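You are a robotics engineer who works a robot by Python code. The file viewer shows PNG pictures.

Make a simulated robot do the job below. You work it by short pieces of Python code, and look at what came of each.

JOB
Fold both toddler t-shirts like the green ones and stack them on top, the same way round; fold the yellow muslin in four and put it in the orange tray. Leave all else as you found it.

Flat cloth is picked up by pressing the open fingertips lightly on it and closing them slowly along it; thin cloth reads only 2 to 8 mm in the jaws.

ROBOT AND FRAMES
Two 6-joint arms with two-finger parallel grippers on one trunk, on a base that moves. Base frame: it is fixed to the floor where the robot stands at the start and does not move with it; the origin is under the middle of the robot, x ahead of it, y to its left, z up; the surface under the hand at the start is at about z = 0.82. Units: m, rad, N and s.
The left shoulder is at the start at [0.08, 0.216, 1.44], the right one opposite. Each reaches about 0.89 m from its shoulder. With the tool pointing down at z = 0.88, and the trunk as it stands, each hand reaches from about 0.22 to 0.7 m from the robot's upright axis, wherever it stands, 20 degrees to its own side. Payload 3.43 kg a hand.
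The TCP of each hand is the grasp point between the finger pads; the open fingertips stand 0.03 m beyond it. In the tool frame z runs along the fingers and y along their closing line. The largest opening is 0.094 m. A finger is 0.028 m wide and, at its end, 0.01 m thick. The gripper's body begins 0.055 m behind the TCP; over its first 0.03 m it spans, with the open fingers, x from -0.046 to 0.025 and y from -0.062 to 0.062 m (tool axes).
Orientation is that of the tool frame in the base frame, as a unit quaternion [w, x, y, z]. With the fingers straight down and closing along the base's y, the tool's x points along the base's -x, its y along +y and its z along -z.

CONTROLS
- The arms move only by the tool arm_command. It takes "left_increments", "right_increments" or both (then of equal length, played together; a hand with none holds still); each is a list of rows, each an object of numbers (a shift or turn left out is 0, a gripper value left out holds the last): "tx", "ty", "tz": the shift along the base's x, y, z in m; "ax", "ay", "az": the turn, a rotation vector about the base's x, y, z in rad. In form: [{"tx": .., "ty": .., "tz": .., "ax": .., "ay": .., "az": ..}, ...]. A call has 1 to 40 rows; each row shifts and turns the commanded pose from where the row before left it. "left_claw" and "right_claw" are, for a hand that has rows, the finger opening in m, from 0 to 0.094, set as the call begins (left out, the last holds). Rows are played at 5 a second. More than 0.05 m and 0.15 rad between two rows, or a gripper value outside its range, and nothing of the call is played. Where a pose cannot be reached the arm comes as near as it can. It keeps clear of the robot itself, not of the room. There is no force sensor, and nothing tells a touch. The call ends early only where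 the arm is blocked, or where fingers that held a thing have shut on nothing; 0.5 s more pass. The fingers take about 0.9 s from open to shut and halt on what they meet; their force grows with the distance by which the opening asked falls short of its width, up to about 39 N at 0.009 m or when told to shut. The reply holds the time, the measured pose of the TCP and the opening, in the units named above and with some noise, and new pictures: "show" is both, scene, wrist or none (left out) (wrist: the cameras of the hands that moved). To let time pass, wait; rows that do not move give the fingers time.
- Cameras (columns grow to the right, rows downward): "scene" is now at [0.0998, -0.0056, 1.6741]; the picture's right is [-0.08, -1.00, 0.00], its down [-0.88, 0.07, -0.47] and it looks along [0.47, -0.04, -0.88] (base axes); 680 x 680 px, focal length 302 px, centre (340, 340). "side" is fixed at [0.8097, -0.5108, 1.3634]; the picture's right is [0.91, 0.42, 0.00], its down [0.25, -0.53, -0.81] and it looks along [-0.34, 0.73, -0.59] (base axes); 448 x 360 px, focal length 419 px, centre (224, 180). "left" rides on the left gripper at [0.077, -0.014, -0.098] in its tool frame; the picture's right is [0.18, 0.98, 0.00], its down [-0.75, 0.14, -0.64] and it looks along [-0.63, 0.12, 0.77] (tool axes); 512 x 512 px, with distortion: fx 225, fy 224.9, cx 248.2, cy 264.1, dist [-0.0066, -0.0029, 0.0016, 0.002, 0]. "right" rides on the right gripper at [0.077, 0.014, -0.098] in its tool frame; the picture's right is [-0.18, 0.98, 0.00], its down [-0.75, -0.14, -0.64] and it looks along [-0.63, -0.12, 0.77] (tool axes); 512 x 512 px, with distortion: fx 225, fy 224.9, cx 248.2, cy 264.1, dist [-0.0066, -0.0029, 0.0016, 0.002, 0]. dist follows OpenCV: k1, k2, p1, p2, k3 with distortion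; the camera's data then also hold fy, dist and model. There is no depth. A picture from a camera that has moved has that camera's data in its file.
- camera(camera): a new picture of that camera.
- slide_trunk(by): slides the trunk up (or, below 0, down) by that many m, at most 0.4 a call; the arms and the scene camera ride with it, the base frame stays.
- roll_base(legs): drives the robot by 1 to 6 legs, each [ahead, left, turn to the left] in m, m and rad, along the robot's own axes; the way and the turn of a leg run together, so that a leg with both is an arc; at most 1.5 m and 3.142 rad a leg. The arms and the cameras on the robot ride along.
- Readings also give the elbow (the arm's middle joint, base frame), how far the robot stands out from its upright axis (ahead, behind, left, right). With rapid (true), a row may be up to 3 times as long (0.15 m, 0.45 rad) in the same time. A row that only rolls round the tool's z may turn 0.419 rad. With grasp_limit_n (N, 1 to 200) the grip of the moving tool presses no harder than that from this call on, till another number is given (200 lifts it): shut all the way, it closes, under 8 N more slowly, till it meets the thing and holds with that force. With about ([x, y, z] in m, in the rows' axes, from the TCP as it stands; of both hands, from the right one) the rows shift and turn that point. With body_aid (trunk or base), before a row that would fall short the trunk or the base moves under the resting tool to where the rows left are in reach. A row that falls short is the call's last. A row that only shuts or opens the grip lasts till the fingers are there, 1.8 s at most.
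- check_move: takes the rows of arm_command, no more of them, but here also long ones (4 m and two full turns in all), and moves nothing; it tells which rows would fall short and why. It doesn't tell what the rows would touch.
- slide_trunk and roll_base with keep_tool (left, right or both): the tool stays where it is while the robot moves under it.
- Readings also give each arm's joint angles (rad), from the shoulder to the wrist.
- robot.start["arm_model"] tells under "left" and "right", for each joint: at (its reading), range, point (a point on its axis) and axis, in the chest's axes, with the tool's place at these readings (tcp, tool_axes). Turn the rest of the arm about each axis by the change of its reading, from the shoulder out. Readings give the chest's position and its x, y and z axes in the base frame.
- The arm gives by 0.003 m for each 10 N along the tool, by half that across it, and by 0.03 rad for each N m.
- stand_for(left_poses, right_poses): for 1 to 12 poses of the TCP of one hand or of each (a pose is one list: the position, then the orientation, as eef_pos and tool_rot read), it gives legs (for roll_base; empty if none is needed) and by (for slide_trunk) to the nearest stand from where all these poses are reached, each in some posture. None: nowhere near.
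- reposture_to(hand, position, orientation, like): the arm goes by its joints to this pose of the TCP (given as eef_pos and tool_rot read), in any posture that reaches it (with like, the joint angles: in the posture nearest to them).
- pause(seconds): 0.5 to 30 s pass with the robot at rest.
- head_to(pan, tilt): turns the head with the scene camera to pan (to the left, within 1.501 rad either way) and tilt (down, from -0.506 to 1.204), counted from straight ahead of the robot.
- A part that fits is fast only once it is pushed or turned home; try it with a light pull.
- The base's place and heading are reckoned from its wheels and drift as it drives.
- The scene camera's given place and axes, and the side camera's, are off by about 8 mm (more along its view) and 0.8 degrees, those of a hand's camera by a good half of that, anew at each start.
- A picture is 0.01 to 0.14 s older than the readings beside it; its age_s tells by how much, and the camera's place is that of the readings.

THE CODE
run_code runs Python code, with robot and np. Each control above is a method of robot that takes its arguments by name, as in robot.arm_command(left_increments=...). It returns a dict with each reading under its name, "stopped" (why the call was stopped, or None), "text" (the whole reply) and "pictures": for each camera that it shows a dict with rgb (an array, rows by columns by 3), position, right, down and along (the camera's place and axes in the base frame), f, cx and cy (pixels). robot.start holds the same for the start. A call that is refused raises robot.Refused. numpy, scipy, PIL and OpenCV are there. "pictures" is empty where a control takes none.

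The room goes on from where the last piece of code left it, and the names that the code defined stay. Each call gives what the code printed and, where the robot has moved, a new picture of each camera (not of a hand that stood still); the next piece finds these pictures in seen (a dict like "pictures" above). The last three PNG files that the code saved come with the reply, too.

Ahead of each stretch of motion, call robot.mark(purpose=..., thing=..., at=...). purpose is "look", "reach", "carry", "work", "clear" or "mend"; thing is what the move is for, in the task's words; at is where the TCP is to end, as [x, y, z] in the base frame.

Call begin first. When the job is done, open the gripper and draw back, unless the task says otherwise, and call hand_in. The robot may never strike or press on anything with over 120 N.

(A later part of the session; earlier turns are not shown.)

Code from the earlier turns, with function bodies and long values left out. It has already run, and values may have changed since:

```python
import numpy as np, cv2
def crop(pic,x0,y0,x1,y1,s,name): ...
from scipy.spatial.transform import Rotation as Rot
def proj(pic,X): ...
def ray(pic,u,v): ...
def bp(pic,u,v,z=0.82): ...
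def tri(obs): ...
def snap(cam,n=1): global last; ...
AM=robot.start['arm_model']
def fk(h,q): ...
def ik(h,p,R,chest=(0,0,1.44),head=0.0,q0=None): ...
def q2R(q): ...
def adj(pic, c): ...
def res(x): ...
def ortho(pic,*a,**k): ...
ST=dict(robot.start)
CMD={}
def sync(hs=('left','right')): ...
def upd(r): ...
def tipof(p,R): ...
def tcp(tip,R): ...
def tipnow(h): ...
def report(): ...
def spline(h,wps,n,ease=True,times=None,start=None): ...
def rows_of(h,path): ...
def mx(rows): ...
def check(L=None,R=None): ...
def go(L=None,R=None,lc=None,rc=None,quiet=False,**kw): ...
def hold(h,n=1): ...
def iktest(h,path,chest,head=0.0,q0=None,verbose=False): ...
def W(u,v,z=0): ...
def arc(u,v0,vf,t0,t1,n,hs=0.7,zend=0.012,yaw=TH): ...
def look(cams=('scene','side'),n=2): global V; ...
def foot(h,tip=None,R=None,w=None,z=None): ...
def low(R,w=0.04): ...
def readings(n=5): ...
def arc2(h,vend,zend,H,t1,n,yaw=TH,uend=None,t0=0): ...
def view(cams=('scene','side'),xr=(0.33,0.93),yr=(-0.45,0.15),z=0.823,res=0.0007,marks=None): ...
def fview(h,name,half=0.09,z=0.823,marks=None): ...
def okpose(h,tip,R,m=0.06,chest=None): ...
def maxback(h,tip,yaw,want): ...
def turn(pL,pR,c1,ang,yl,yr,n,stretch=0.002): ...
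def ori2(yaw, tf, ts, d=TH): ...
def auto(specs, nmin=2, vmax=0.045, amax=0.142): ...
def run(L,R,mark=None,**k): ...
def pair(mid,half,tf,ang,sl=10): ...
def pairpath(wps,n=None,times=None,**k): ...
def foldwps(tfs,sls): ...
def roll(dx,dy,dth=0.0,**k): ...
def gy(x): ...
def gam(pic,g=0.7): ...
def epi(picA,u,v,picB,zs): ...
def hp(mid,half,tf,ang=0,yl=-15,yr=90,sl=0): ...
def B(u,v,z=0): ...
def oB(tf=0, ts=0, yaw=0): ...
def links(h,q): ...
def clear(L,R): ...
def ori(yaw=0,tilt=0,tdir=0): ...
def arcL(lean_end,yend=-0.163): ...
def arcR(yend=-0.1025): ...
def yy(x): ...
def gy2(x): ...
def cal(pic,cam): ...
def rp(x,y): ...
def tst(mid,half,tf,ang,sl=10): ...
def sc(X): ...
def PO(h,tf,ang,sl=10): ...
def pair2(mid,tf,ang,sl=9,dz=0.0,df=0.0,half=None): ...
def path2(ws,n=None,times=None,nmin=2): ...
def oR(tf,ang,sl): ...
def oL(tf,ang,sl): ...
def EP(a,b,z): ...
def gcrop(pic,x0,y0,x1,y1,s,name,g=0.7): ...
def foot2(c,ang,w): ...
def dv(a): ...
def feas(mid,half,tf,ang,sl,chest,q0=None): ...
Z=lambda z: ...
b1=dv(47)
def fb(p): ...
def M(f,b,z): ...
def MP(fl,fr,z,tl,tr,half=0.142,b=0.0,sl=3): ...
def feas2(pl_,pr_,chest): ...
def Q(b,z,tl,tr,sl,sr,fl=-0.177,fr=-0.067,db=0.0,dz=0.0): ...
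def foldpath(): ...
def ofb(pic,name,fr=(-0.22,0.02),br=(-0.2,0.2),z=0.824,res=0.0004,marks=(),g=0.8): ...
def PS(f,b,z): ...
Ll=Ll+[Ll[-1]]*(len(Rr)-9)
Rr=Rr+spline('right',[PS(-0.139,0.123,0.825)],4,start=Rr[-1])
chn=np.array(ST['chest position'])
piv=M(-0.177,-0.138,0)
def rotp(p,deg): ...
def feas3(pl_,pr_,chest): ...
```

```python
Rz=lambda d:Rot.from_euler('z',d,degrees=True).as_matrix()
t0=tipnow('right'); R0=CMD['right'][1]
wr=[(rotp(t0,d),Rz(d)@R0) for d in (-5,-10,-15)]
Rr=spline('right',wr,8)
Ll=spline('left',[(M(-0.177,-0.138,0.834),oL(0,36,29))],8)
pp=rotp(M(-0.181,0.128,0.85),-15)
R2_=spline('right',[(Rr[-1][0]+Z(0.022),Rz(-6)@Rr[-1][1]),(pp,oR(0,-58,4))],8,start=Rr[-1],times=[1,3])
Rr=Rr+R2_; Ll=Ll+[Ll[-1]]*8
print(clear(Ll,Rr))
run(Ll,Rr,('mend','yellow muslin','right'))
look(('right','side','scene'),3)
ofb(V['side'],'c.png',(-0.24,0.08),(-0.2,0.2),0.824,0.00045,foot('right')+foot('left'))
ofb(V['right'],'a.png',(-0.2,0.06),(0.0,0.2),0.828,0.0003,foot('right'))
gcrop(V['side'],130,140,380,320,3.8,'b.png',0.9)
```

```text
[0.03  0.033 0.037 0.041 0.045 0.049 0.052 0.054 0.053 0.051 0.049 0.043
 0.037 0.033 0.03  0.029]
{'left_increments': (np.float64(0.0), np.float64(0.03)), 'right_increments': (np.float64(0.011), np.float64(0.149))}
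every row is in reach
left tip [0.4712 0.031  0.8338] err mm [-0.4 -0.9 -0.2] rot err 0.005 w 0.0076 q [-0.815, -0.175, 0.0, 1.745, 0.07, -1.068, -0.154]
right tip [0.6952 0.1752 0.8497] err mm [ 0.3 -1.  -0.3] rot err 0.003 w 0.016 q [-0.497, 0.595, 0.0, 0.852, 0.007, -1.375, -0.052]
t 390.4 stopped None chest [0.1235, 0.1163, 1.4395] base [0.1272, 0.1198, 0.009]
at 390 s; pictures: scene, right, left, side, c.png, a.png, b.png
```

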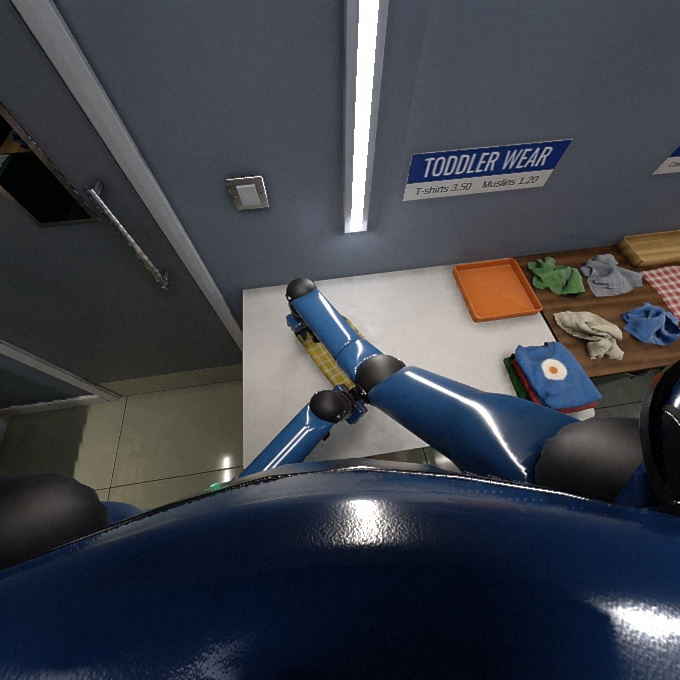

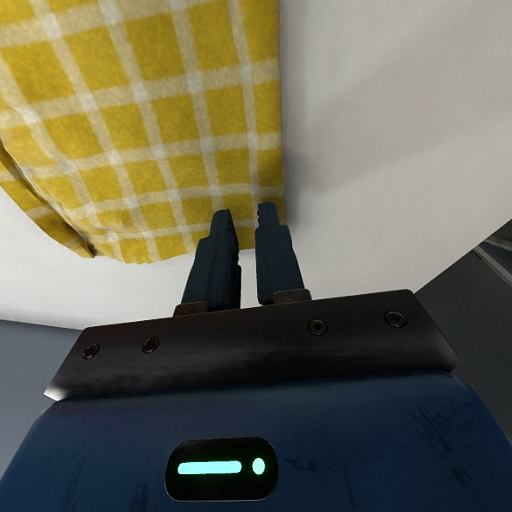

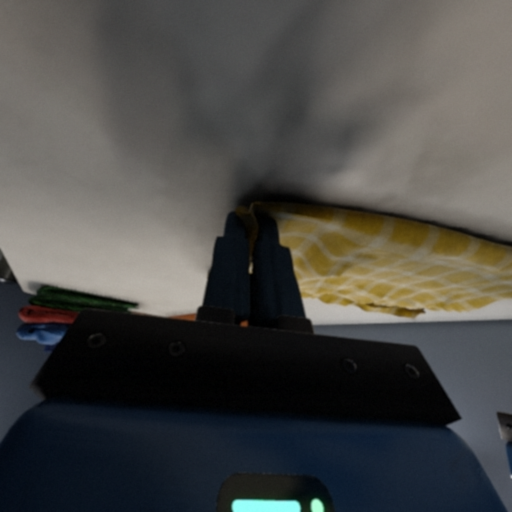

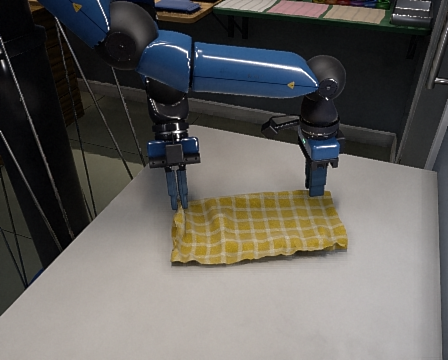

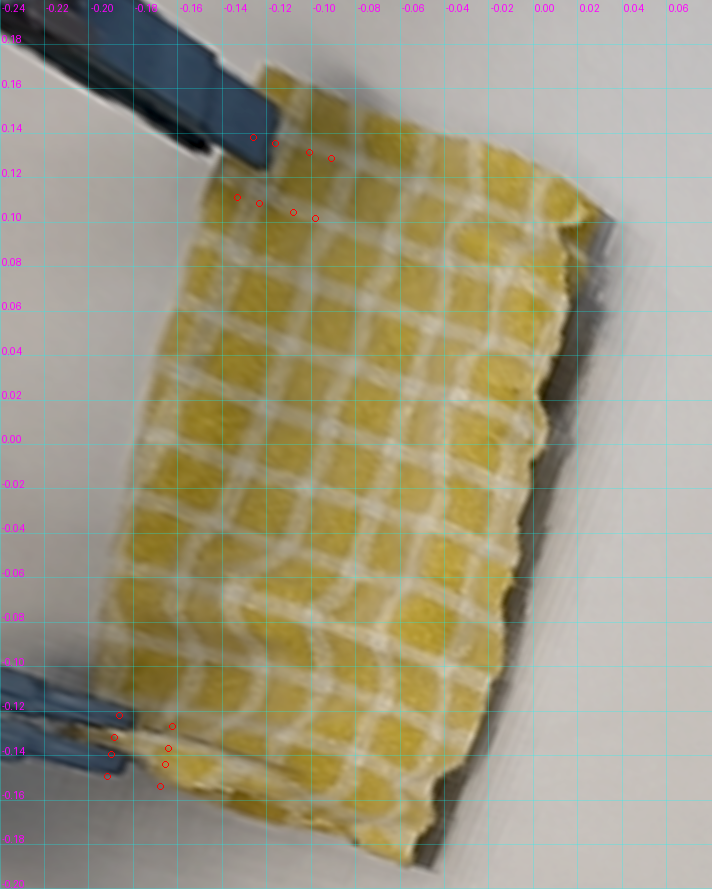

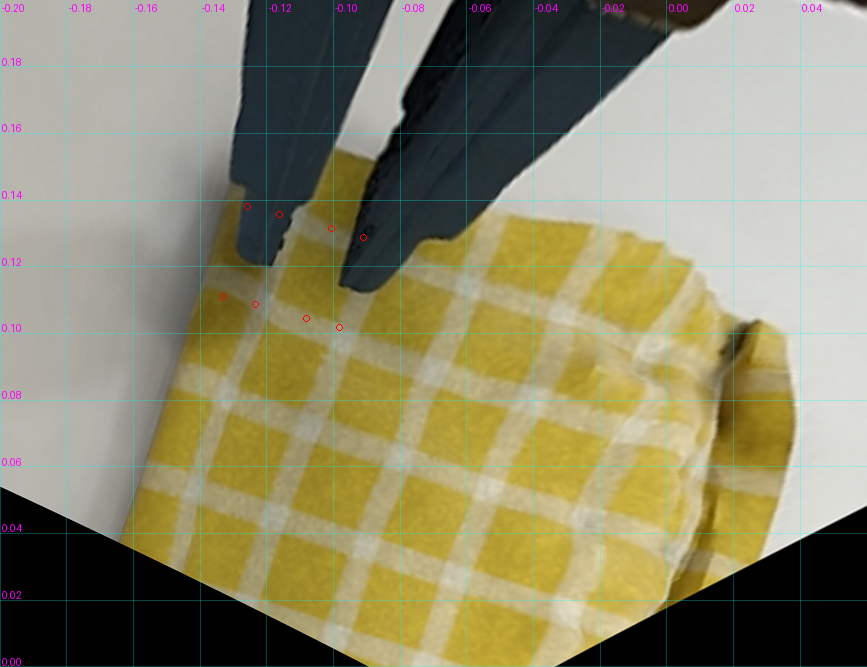

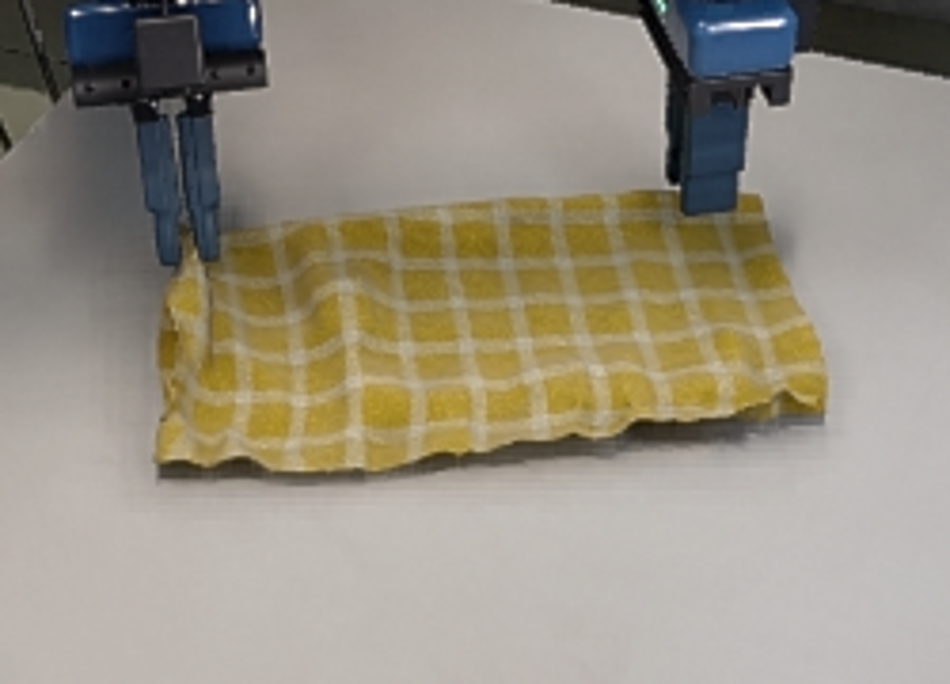

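```python
pc=M(-0.1075,0.134,0.8205); RP=oR(0,-58,4)
Rr=spline('right',[(pc+Z(0.012),RP),(pc,RP)],4)
print(clear(None,Rr))
run(None,Rr,('mend','yellow muslin','right'),rc=0.023)
Rr=spline('right',[(pc-0.003*dv(-58),RP)],5)
run(None,Rr,('mend','yellow muslin','right'),rc=0.0)
look(('right','side'),3)
gcrop(V['right'],100,100,380,330,3.4,'a.png',0.8); gcrop(V['side'],130,140,380,320,3.8,'b.png',0.9)
```

```text
[0.035 0.044 0.049 0.055]
{'right_increments': (np.float64(0.011), np.float64(0.0))}
every row is in reach
left tip [0.4709 0.0308 0.834 ] err mm [-0.7 -1.1 -0. ] rot err 0.005 w 0.0076 q [-0.815, -0.175, 0.0, 1.745, 0.07, -1.068, -0.154]
right tip [0.7084 0.1822 0.8221] err mm [ 0.6 -1.2  1.6] rot err 0.003 w 0.0228 q [-0.497, 0.749, 0.0, 0.473, 0.005, -1.152, -0.052]
t 391.6 stopped None chest [0.123, 0.1161, 1.4396] base [0.1272, 0.1197, 0.009]
{'right_increments': (np.float64(0.001), np.float64(0.0))}
every row is in reach
left tip [0.4711 0.0308 0.8339] err mm [-0.5 -1.1 -0.1] rot err 0.005 w 0.0076 q [-0.815, -0.175, 0.0, 1.745, 0.07, -1.068, -0.154]
right tip [0.707  0.1849 0.822 ] err mm [ 0.7 -1.   1.5] rot err 0.003 w 0.0 q [-0.504, 0.745, 0.0, 0.482, 0.002, -1.155, -0.045]
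t 393.5 stopped None chest [0.1232, 0.1161, 1.4395] base [0.1272, 0.1198, 0.009]
at 394 s; pictures: scene, right, side, a.png, b.png
```

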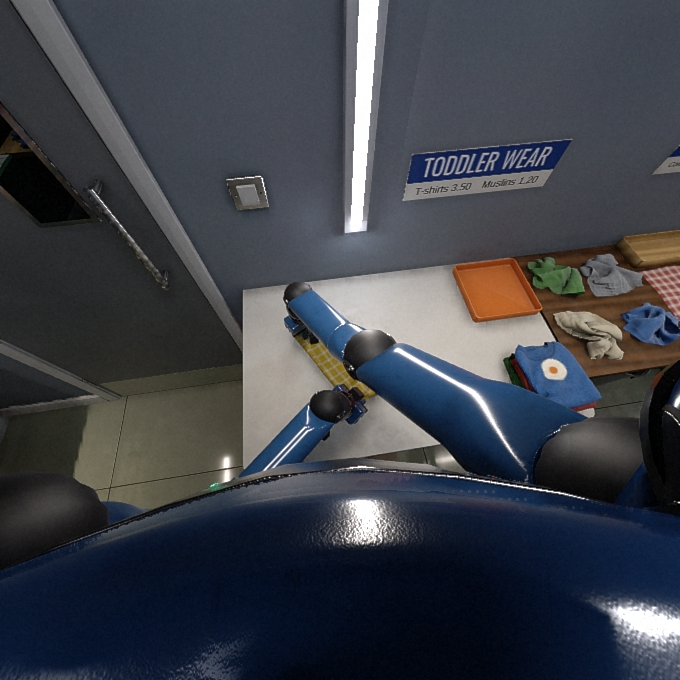

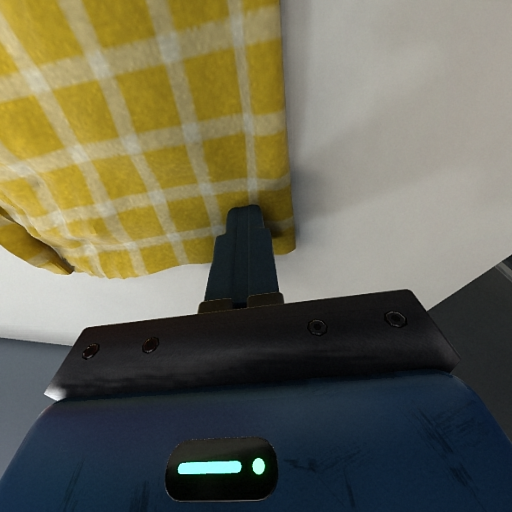

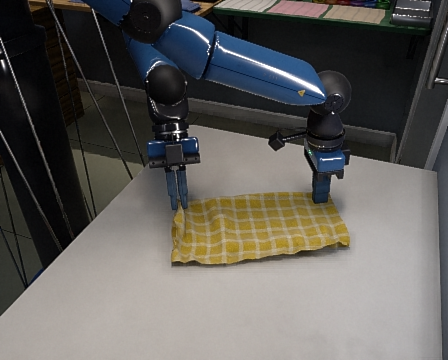

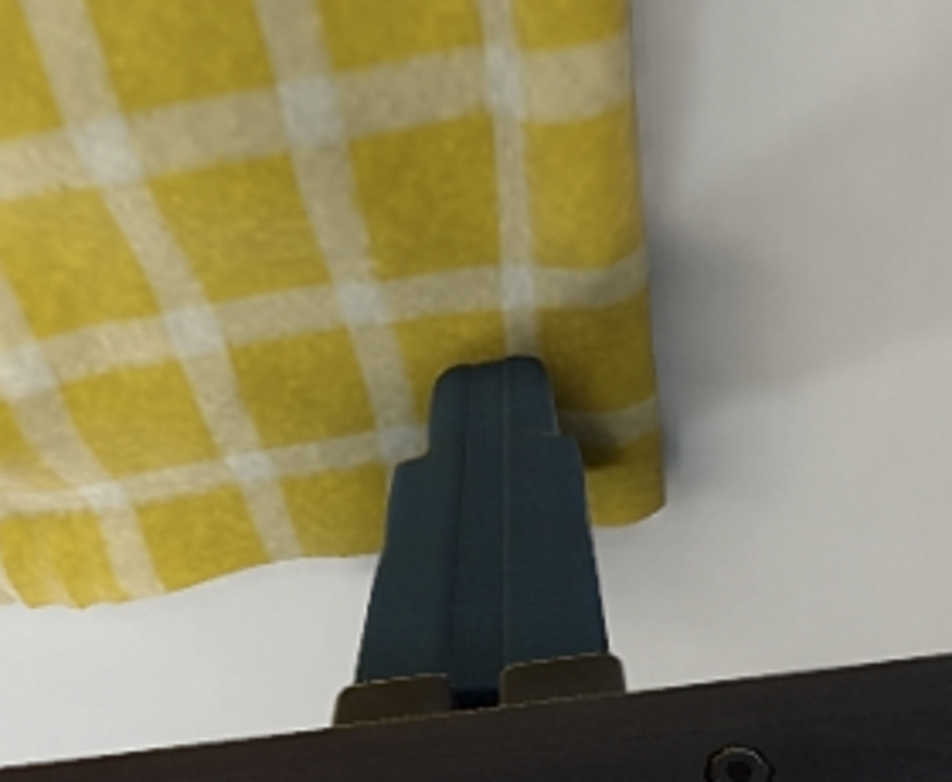

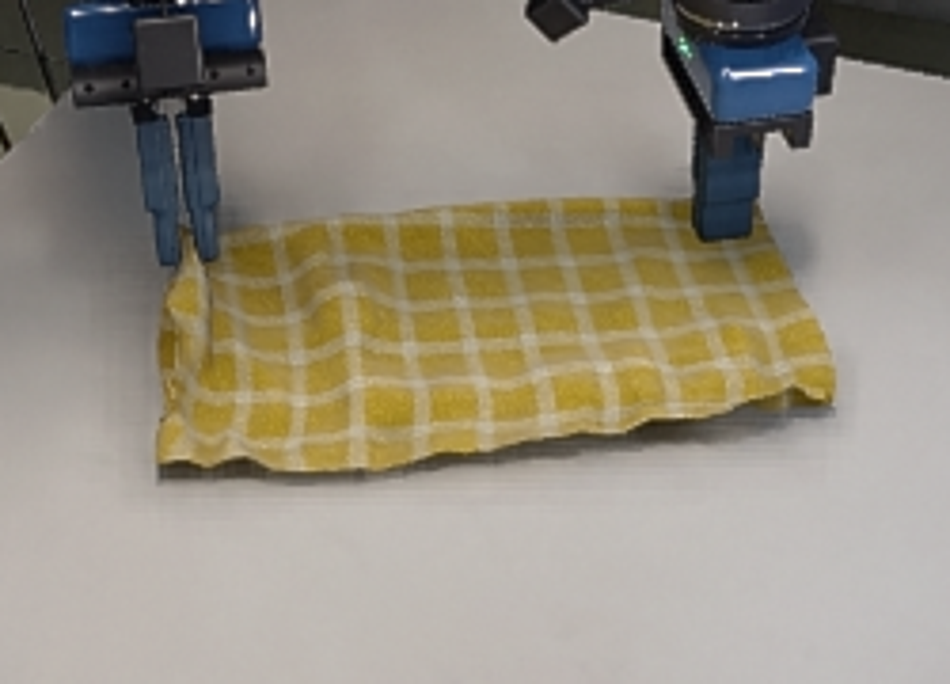

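```python
look(('right','side','scene'),3)
cand=M(-0.117,0.108,0.82)
ofb(V['right'],'a.png',(-0.2,0.0),(0.02,0.2),0.826,0.00025,foot2(cand,-57,0.034))
lp=(tipnow('left'),CMD['left'][1])
print(cand,[feas3(lp,(cand,oR(0,-57,s_)),chn) for s_ in (0,1)])
```

```text
[0.68308744 0.17078001 0.82      ] [([0.82, 0.59], 0.033, (3, 1)), ([0.82, 0.63], 0.029, (3, 1))]
at 394 s; pictures: a.png
```

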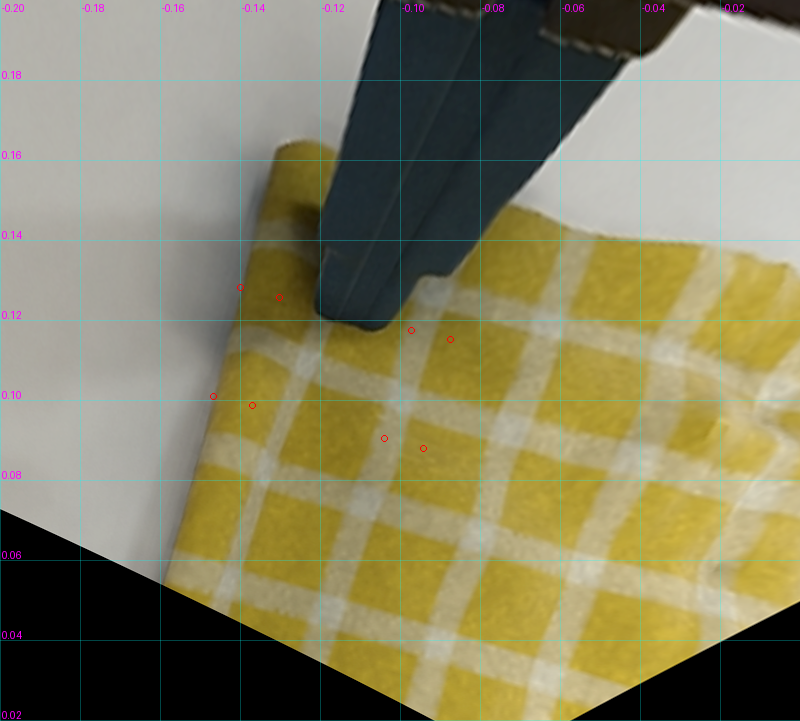

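```python
pc=M(-0.1205,0.109,0.8192); RP=oR(0,-57,0)
t0=tipnow('right')
Rr=spline('right',[(t0+Z(0.014),CMD['right'][1]),((t0+pc)/2+Z(0.022),oR(0,-57.5,2)),(pc+Z(0.016),RP),(pc,RP)],8)
print(clear(None,Rr))
run(None,Rr,('mend','yellow muslin','right'),rc=0.032)
look(('right',),3); gcrop(V['right'],100,100,380,330,3.4,'c.png',0.8)
Rr=spline('right',[(pc-0.002*dv(-57),RP)],5)
run(None,Rr,('mend','yellow muslin','right'),rc=0.0)
look(('right','side'),3)
gcrop(V['right'],100,100,380,330,3.4,'a.png',0.8); gcrop(V['side'],130,140,380,320,3.8,'b.png',0.9)
```

```text
[0.049 0.046 0.043 0.036 0.03  0.031 0.032 0.033]
{'right_increments': (np.float64(0.01), np.float64(0.021))}
every row is in reach
left tip [0.4707 0.0308 0.834 ] err mm [-0.9 -1.1 -0. ] rot err 0.005 w 0.0076 q [-0.815, -0.175, 0.0, 1.745, 0.07, -1.068, -0.154]
right tip [0.6813 0.1733 0.8212] err mm [ 0.1 -0.6  2. ] rot err 0.004 w 0.0319 q [-0.51, 0.665, 0.0, 0.632, 0.0, -1.299, -0.054]
t 395.5 stopped None chest [0.1227, 0.116, 1.4396] base [0.1272, 0.1198, 0.009]
{'right_increments': (np.float64(0.0), np.float64(0.0))}
every row is in reach
left tip [0.471  0.0308 0.834 ] err mm [-0.6 -1.1 -0. ] rot err 0.007 w 0.0076 q [-0.815, -0.175, 0.0, 1.745, 0.07, -1.068, -0.154]
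right tip [0.681  0.1745 0.8212] err mm [ 0.8 -1.1  2. ] rot err 0.005 w 0.0019 q [-0.513, 0.665, 0.0, 0.632, -0.003, -1.297, -0.049]
t 398.4 stopped None chest [0.1228, 0.1158, 1.4395] base [0.1272, 0.1197, 0.009]
at 398 s; pictures: scene, right, side, c.png, a.png, b.png
```

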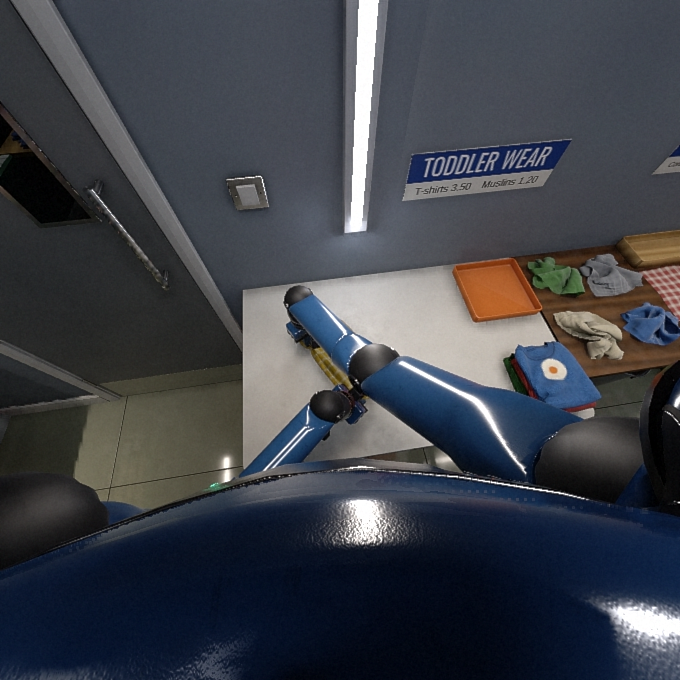

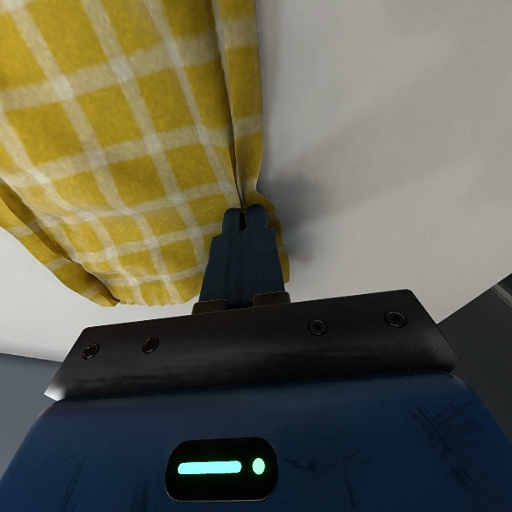

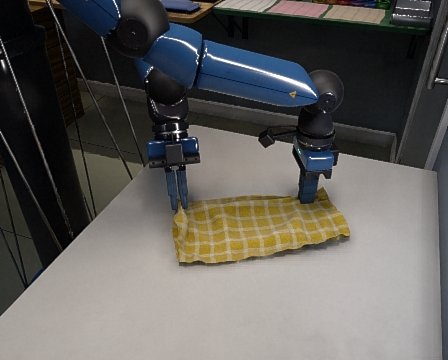

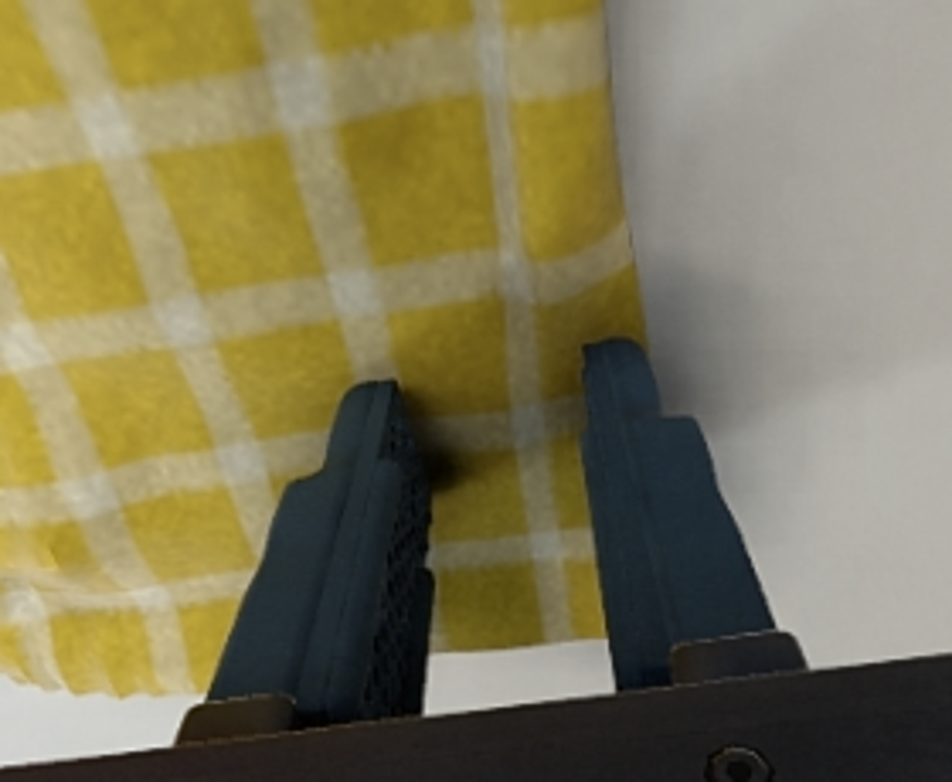

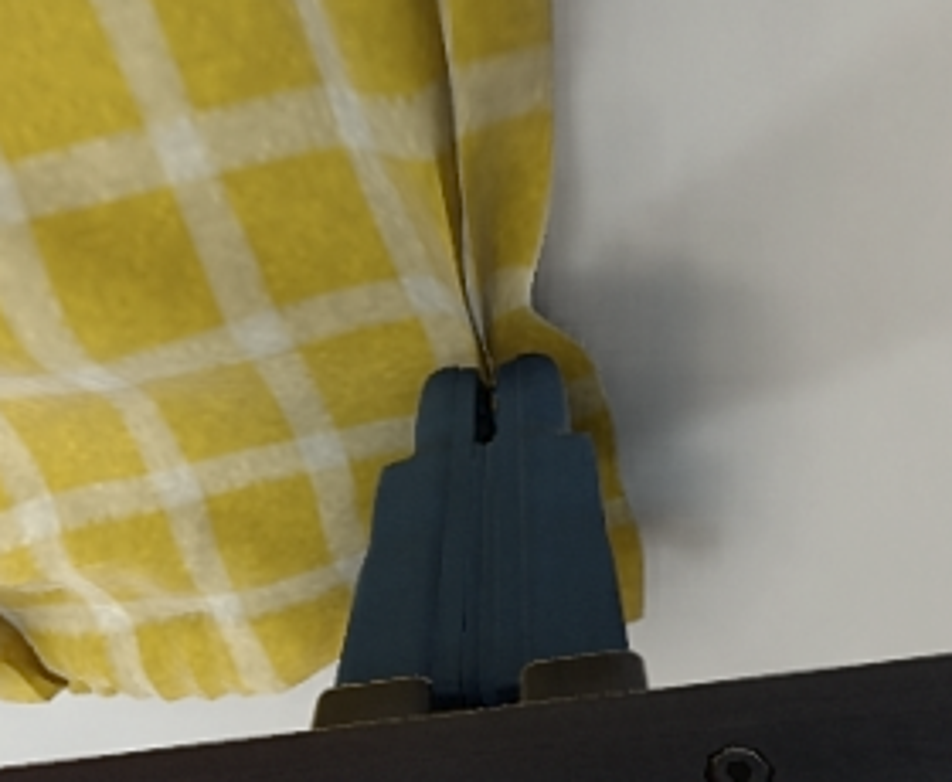

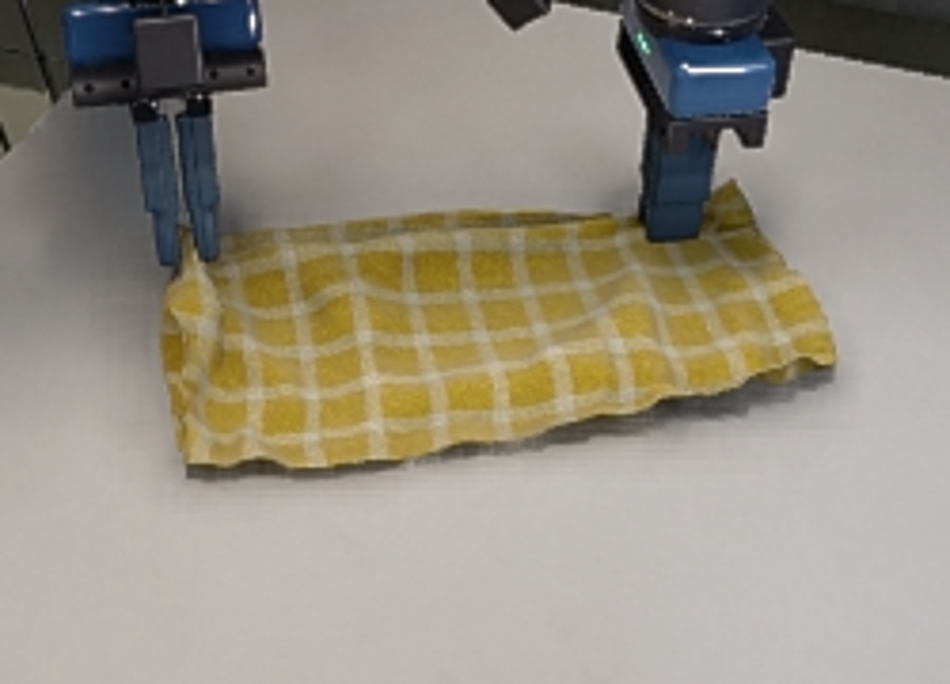

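```python
tl=tipnow('left'); tr=tipnow('right'); d0=np.linalg.norm((tr-tl)[:2]); a0=np.degrees(np.arctan2(*(tr-tl)[[1,0]])); print(d0,a0)
def st(sl_,da,zl,zr,tfr,slr,dd):
    l=tl+sl_*dv(a0+90); l[2]=zl; r=l+(d0+dd)*dv(a0+da); r[2]=zr
    return (l,oL(0,36+da*0.6,29)),(r,oR(tfr,-57+da,slr))
ws=[st(0,0.3,0.84,0.838,-2,1,0.001),st(0.005,2.2,0.858,0.872,-10,4,0.003),st(0.014,5,0.85,0.858,-18,6,0.003),st(0.024,7.5,0.834,0.833,-22,7,0.003)]
L=spline('left',[w[0] for w in ws],11); R=spline('right',[w[1] for w in ws],11)
print(clear(L,R))
run(L,R,('mend','yellow muslin','right'))
look(('right','side','scene','left'),3)
gcrop(V['right'],20,60,380,340,2.7,'a.png',0.8); gcrop(V['side'],130,140,380,320,3.8,'b.png',0.9)
ofb(V['side'],'c.png',(-0.26,0.06),(-0.2,0.2),0.824,0.00045,foot('right')+foot('left'));
```

```text
0.25342648243369137 34.56763879754112
[0.029 0.025 0.024 0.024 0.026 0.034 0.041 0.046 0.05  0.053 0.056]
{'left_increments': (np.float64(0.007), np.float64(0.014)), 'right_increments': (np.float64(0.013), np.float64(0.058))}
every row is in reach
left tip [0.4582 0.0508 0.8335] err mm [ 0.3 -0.7 -0.5] rot err 0.005 w 0.0076 q [-0.829, -0.239, 0.0, 1.803, 0.023, -1.058, -0.054]
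right tip [0.6484 0.2223 0.8333] err mm [ 0.1 -1.   0.3] rot err 0.006 w 0.0019 q [-0.45, 0.585, 0.0, 0.757, 0.41, -1.33, -0.316]
t 401.1 stopped None chest [0.1236, 0.1162, 1.4395] base [0.1272, 0.1198, 0.009]
at 401 s; pictures: scene, right, left, side, a.png, b.png, c.png
```

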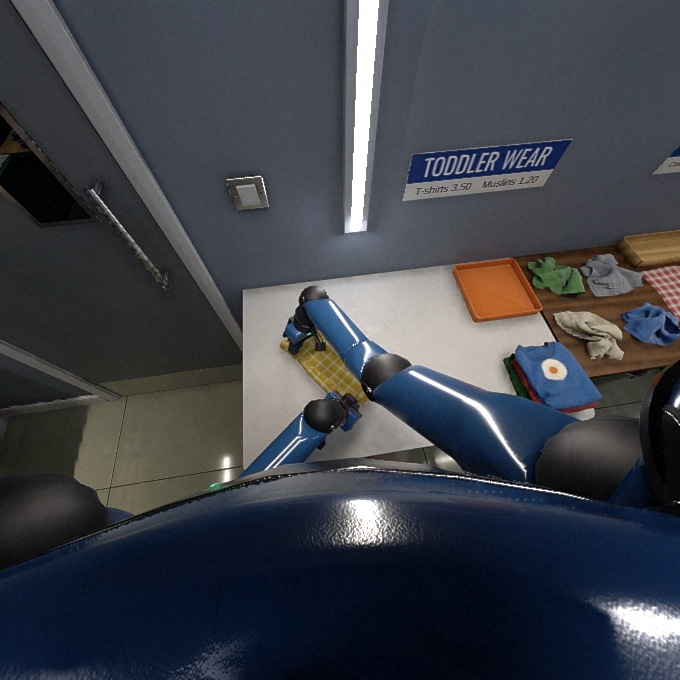

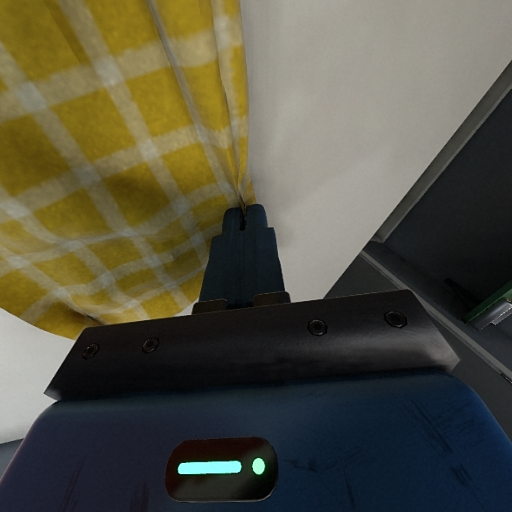

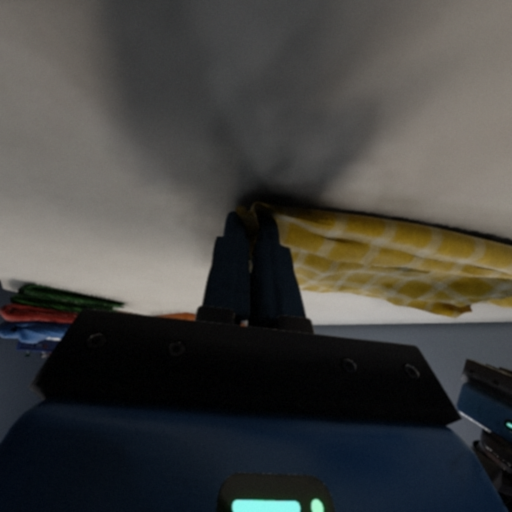

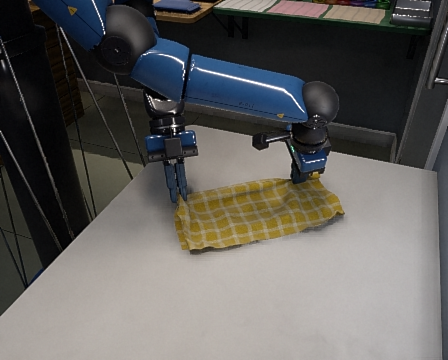

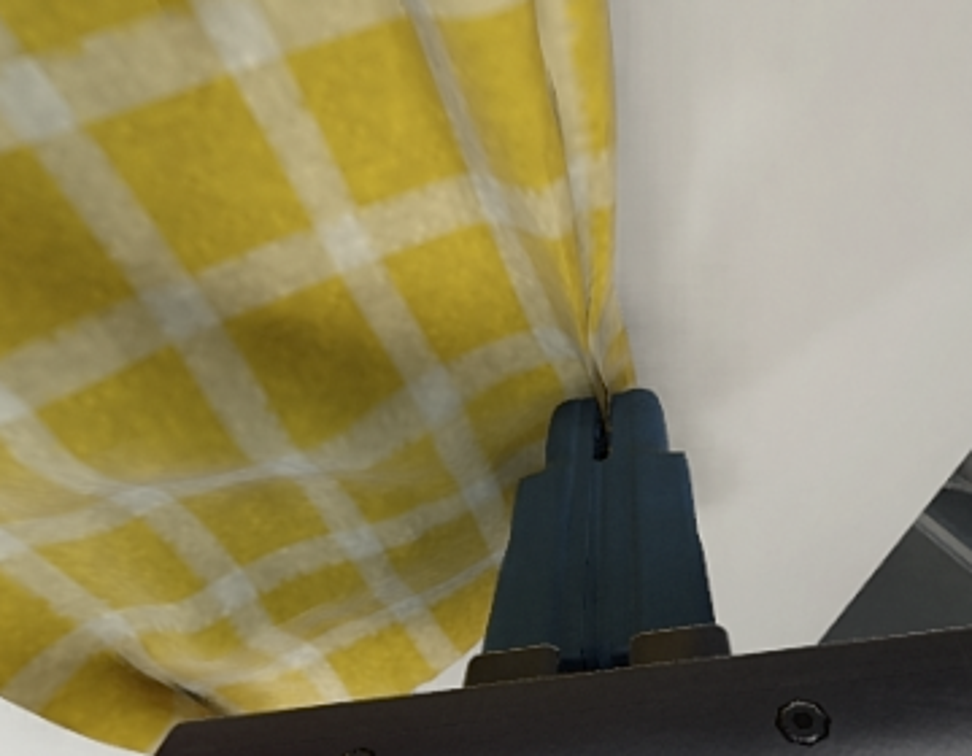

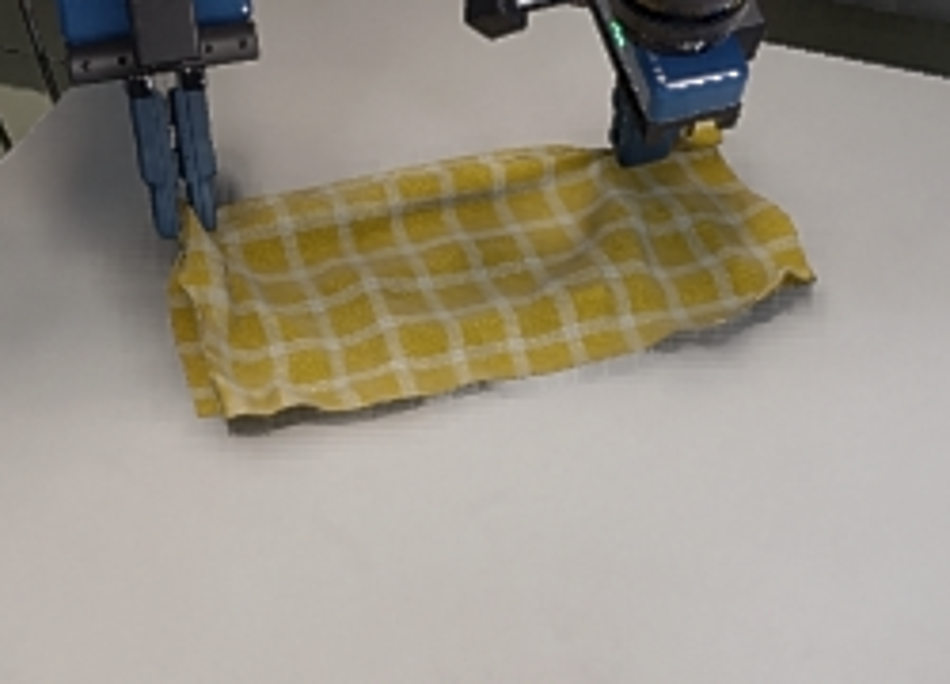

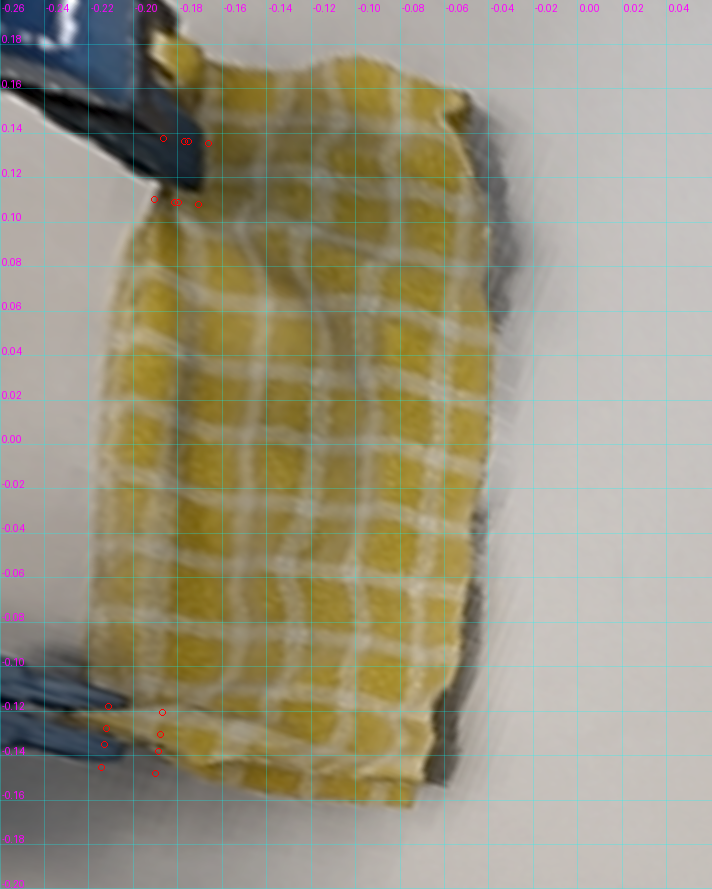

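```python
t0=tipnow('right'); R0=CMD['right'][1]; tl=tipnow('left')
pre=(M(-0.091,-0.146,0.858),oR(2.1,43,0))
wr=[(t0+Z(0.004)+0.008*dv(133),R0),(t0+Z(0.02)+0.016*dv(133),R0),(t0+Z(0.048)+0.0*dv(133)-0.01*b1,oR(-18,-42,8)),(M(-0.12,0.0,0.885),oR(-5,0,8)),(M(-0.093,-0.13,0.875),oR(2,38,1)),pre]
Rr=[(t0,R0)]*2+spline('right',wr,19,times=[0.8,1.8,3.3,8,13,14.5])
lp=(np.array([tl[0],tl[1],0.836]),oL(0,43,14))
Ll=[(tl,CMD['left'][1])]*12+spline('left',[lp],9)
print(clear(Ll,Rr))
run(Ll,Rr,('mend','yellow muslin','right'),rc=0.024)
look(('right','side','scene','left'),3)
ofb(V['right'],'a.png',(-0.18,0.0),(-0.21,-0.05),0.823,0.0002,foot2(pre[0],43,0.042)); gcrop(V['side'],130,140,380,320,3.8,'b.png',0.9)
ofb(V['scene'],'c.png',(-0.26,0.06),(-0.2,0.2),0.826,0.00045,foot('right')+foot('left'));
```

```text
[0.056 0.056 0.052 0.048 0.044 0.044 0.047 0.049 0.05  0.052 0.056 0.061
 0.06  0.059 0.062 0.064 0.065 0.064 0.06  0.056 0.053]
{'left_increments': (np.float64(0.001), np.float64(0.037)), 'right_increments': (np.float64(0.028), np.float64(0.156))}
every row is in reach
Traceback (most recent call last):
  File "code206", line 8, in <module>
    run(Ll,Rr,('mend','yellow muslin','right'),rc=0.024)
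    ~~~^^^^^^^^^^^^^^^^^^^^^^^^^^^^^^^^^^^^^^^^^^^^^^^^^
  File "code37", line 12, in run
    return go(L,R,**k)
  File "code8", line 56, in go
    r=robot.arm_command(**k); upd(r)
Refused: row 10 steps farther than a row can; nothing moved
at 401 s; pictures: scene, side
```

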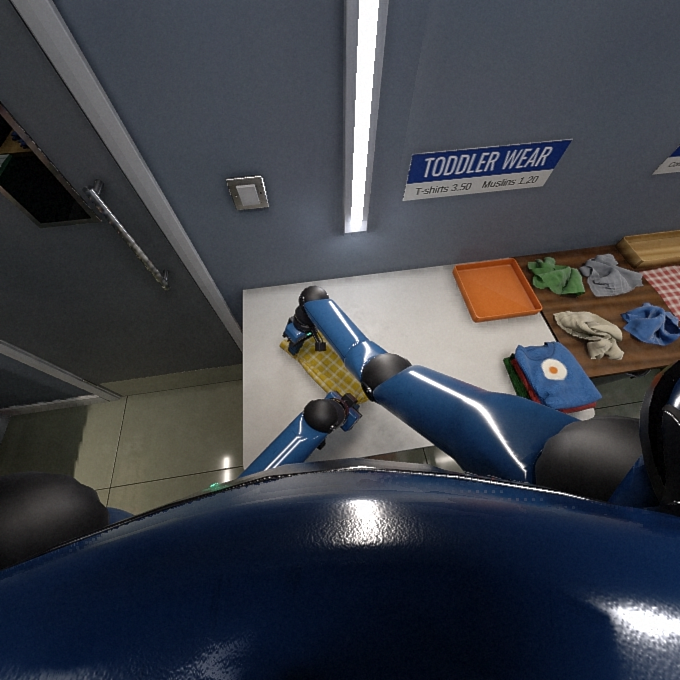

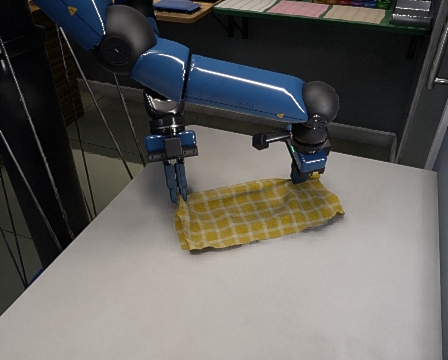

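```python
report(); assert np.linalg.norm(tipnow('right')-t0)<1e-6
Rr=[(t0,R0)]*2+spline('right',wr,21,times=[0.8,1.8,3.3,8,13,14.5])
Ll=[(tl,CMD['left'][1])]*14+spline('left',[lp],9)
print(clear(Ll,Rr).min())
run(Ll,Rr,('mend','yellow muslin','right'),rc=0.024)
look(('right','side','scene','left'),3)
ofb(V['right'],'a.png',(-0.18,0.0),(-0.21,-0.05),0.823,0.0002,foot2(pre[0],43,0.042)); gcrop(V['side'],130,140,380,320,3.8,'b.png',0.9)
ofb(V['scene'],'c.png',(-0.26,0.06),(-0.2,0.2),0.826,0.00045,foot('right')+foot('left'));
```

```text
left tip [0.4582 0.0508 0.8335] err mm [ 0.3 -0.7 -0.5] rot err 0.005 w 0.0076 q [-0.829, -0.239, 0.0, 1.803, 0.023, -1.058, -0.054]
right tip [0.6484 0.2223 0.8333] err mm [ 0.1 -1.   0.3] rot err 0.006 w 0.0019 q [-0.45, 0.585, 0.0, 0.757, 0.41, -1.33, -0.316]
t 401.1 stopped None chest [0.1236, 0.1162, 1.4395] base [0.1272, 0.1198, 0.009]
0.044
{'left_increments': (np.float64(0.001), np.float64(0.037)), 'right_increments': (np.float64(0.026), np.float64(0.141))}
every row is in reach
left tip [0.4579 0.0503 0.8358] err mm [ 0.  -1.5 -0.2] rot err 0.008 w 0.0076 q [-0.848, -0.086, 0.0, 1.738, -0.01, -1.412, 0.023]
right tip [ 0.5287 -0.0332  0.8576] err mm [-0.1 -0.5 -0.4] rot err 0.005 w 0.0239 q [-0.176, -0.089, 0.0, 1.831, 0.019, -1.716, -2.129]
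t 406.7 stopped None chest [0.1236, 0.1161, 1.4395] base [0.1272, 0.1198, 0.009]
at 407 s; pictures: scene, right, left, side, a.png, b.png, c.png
```

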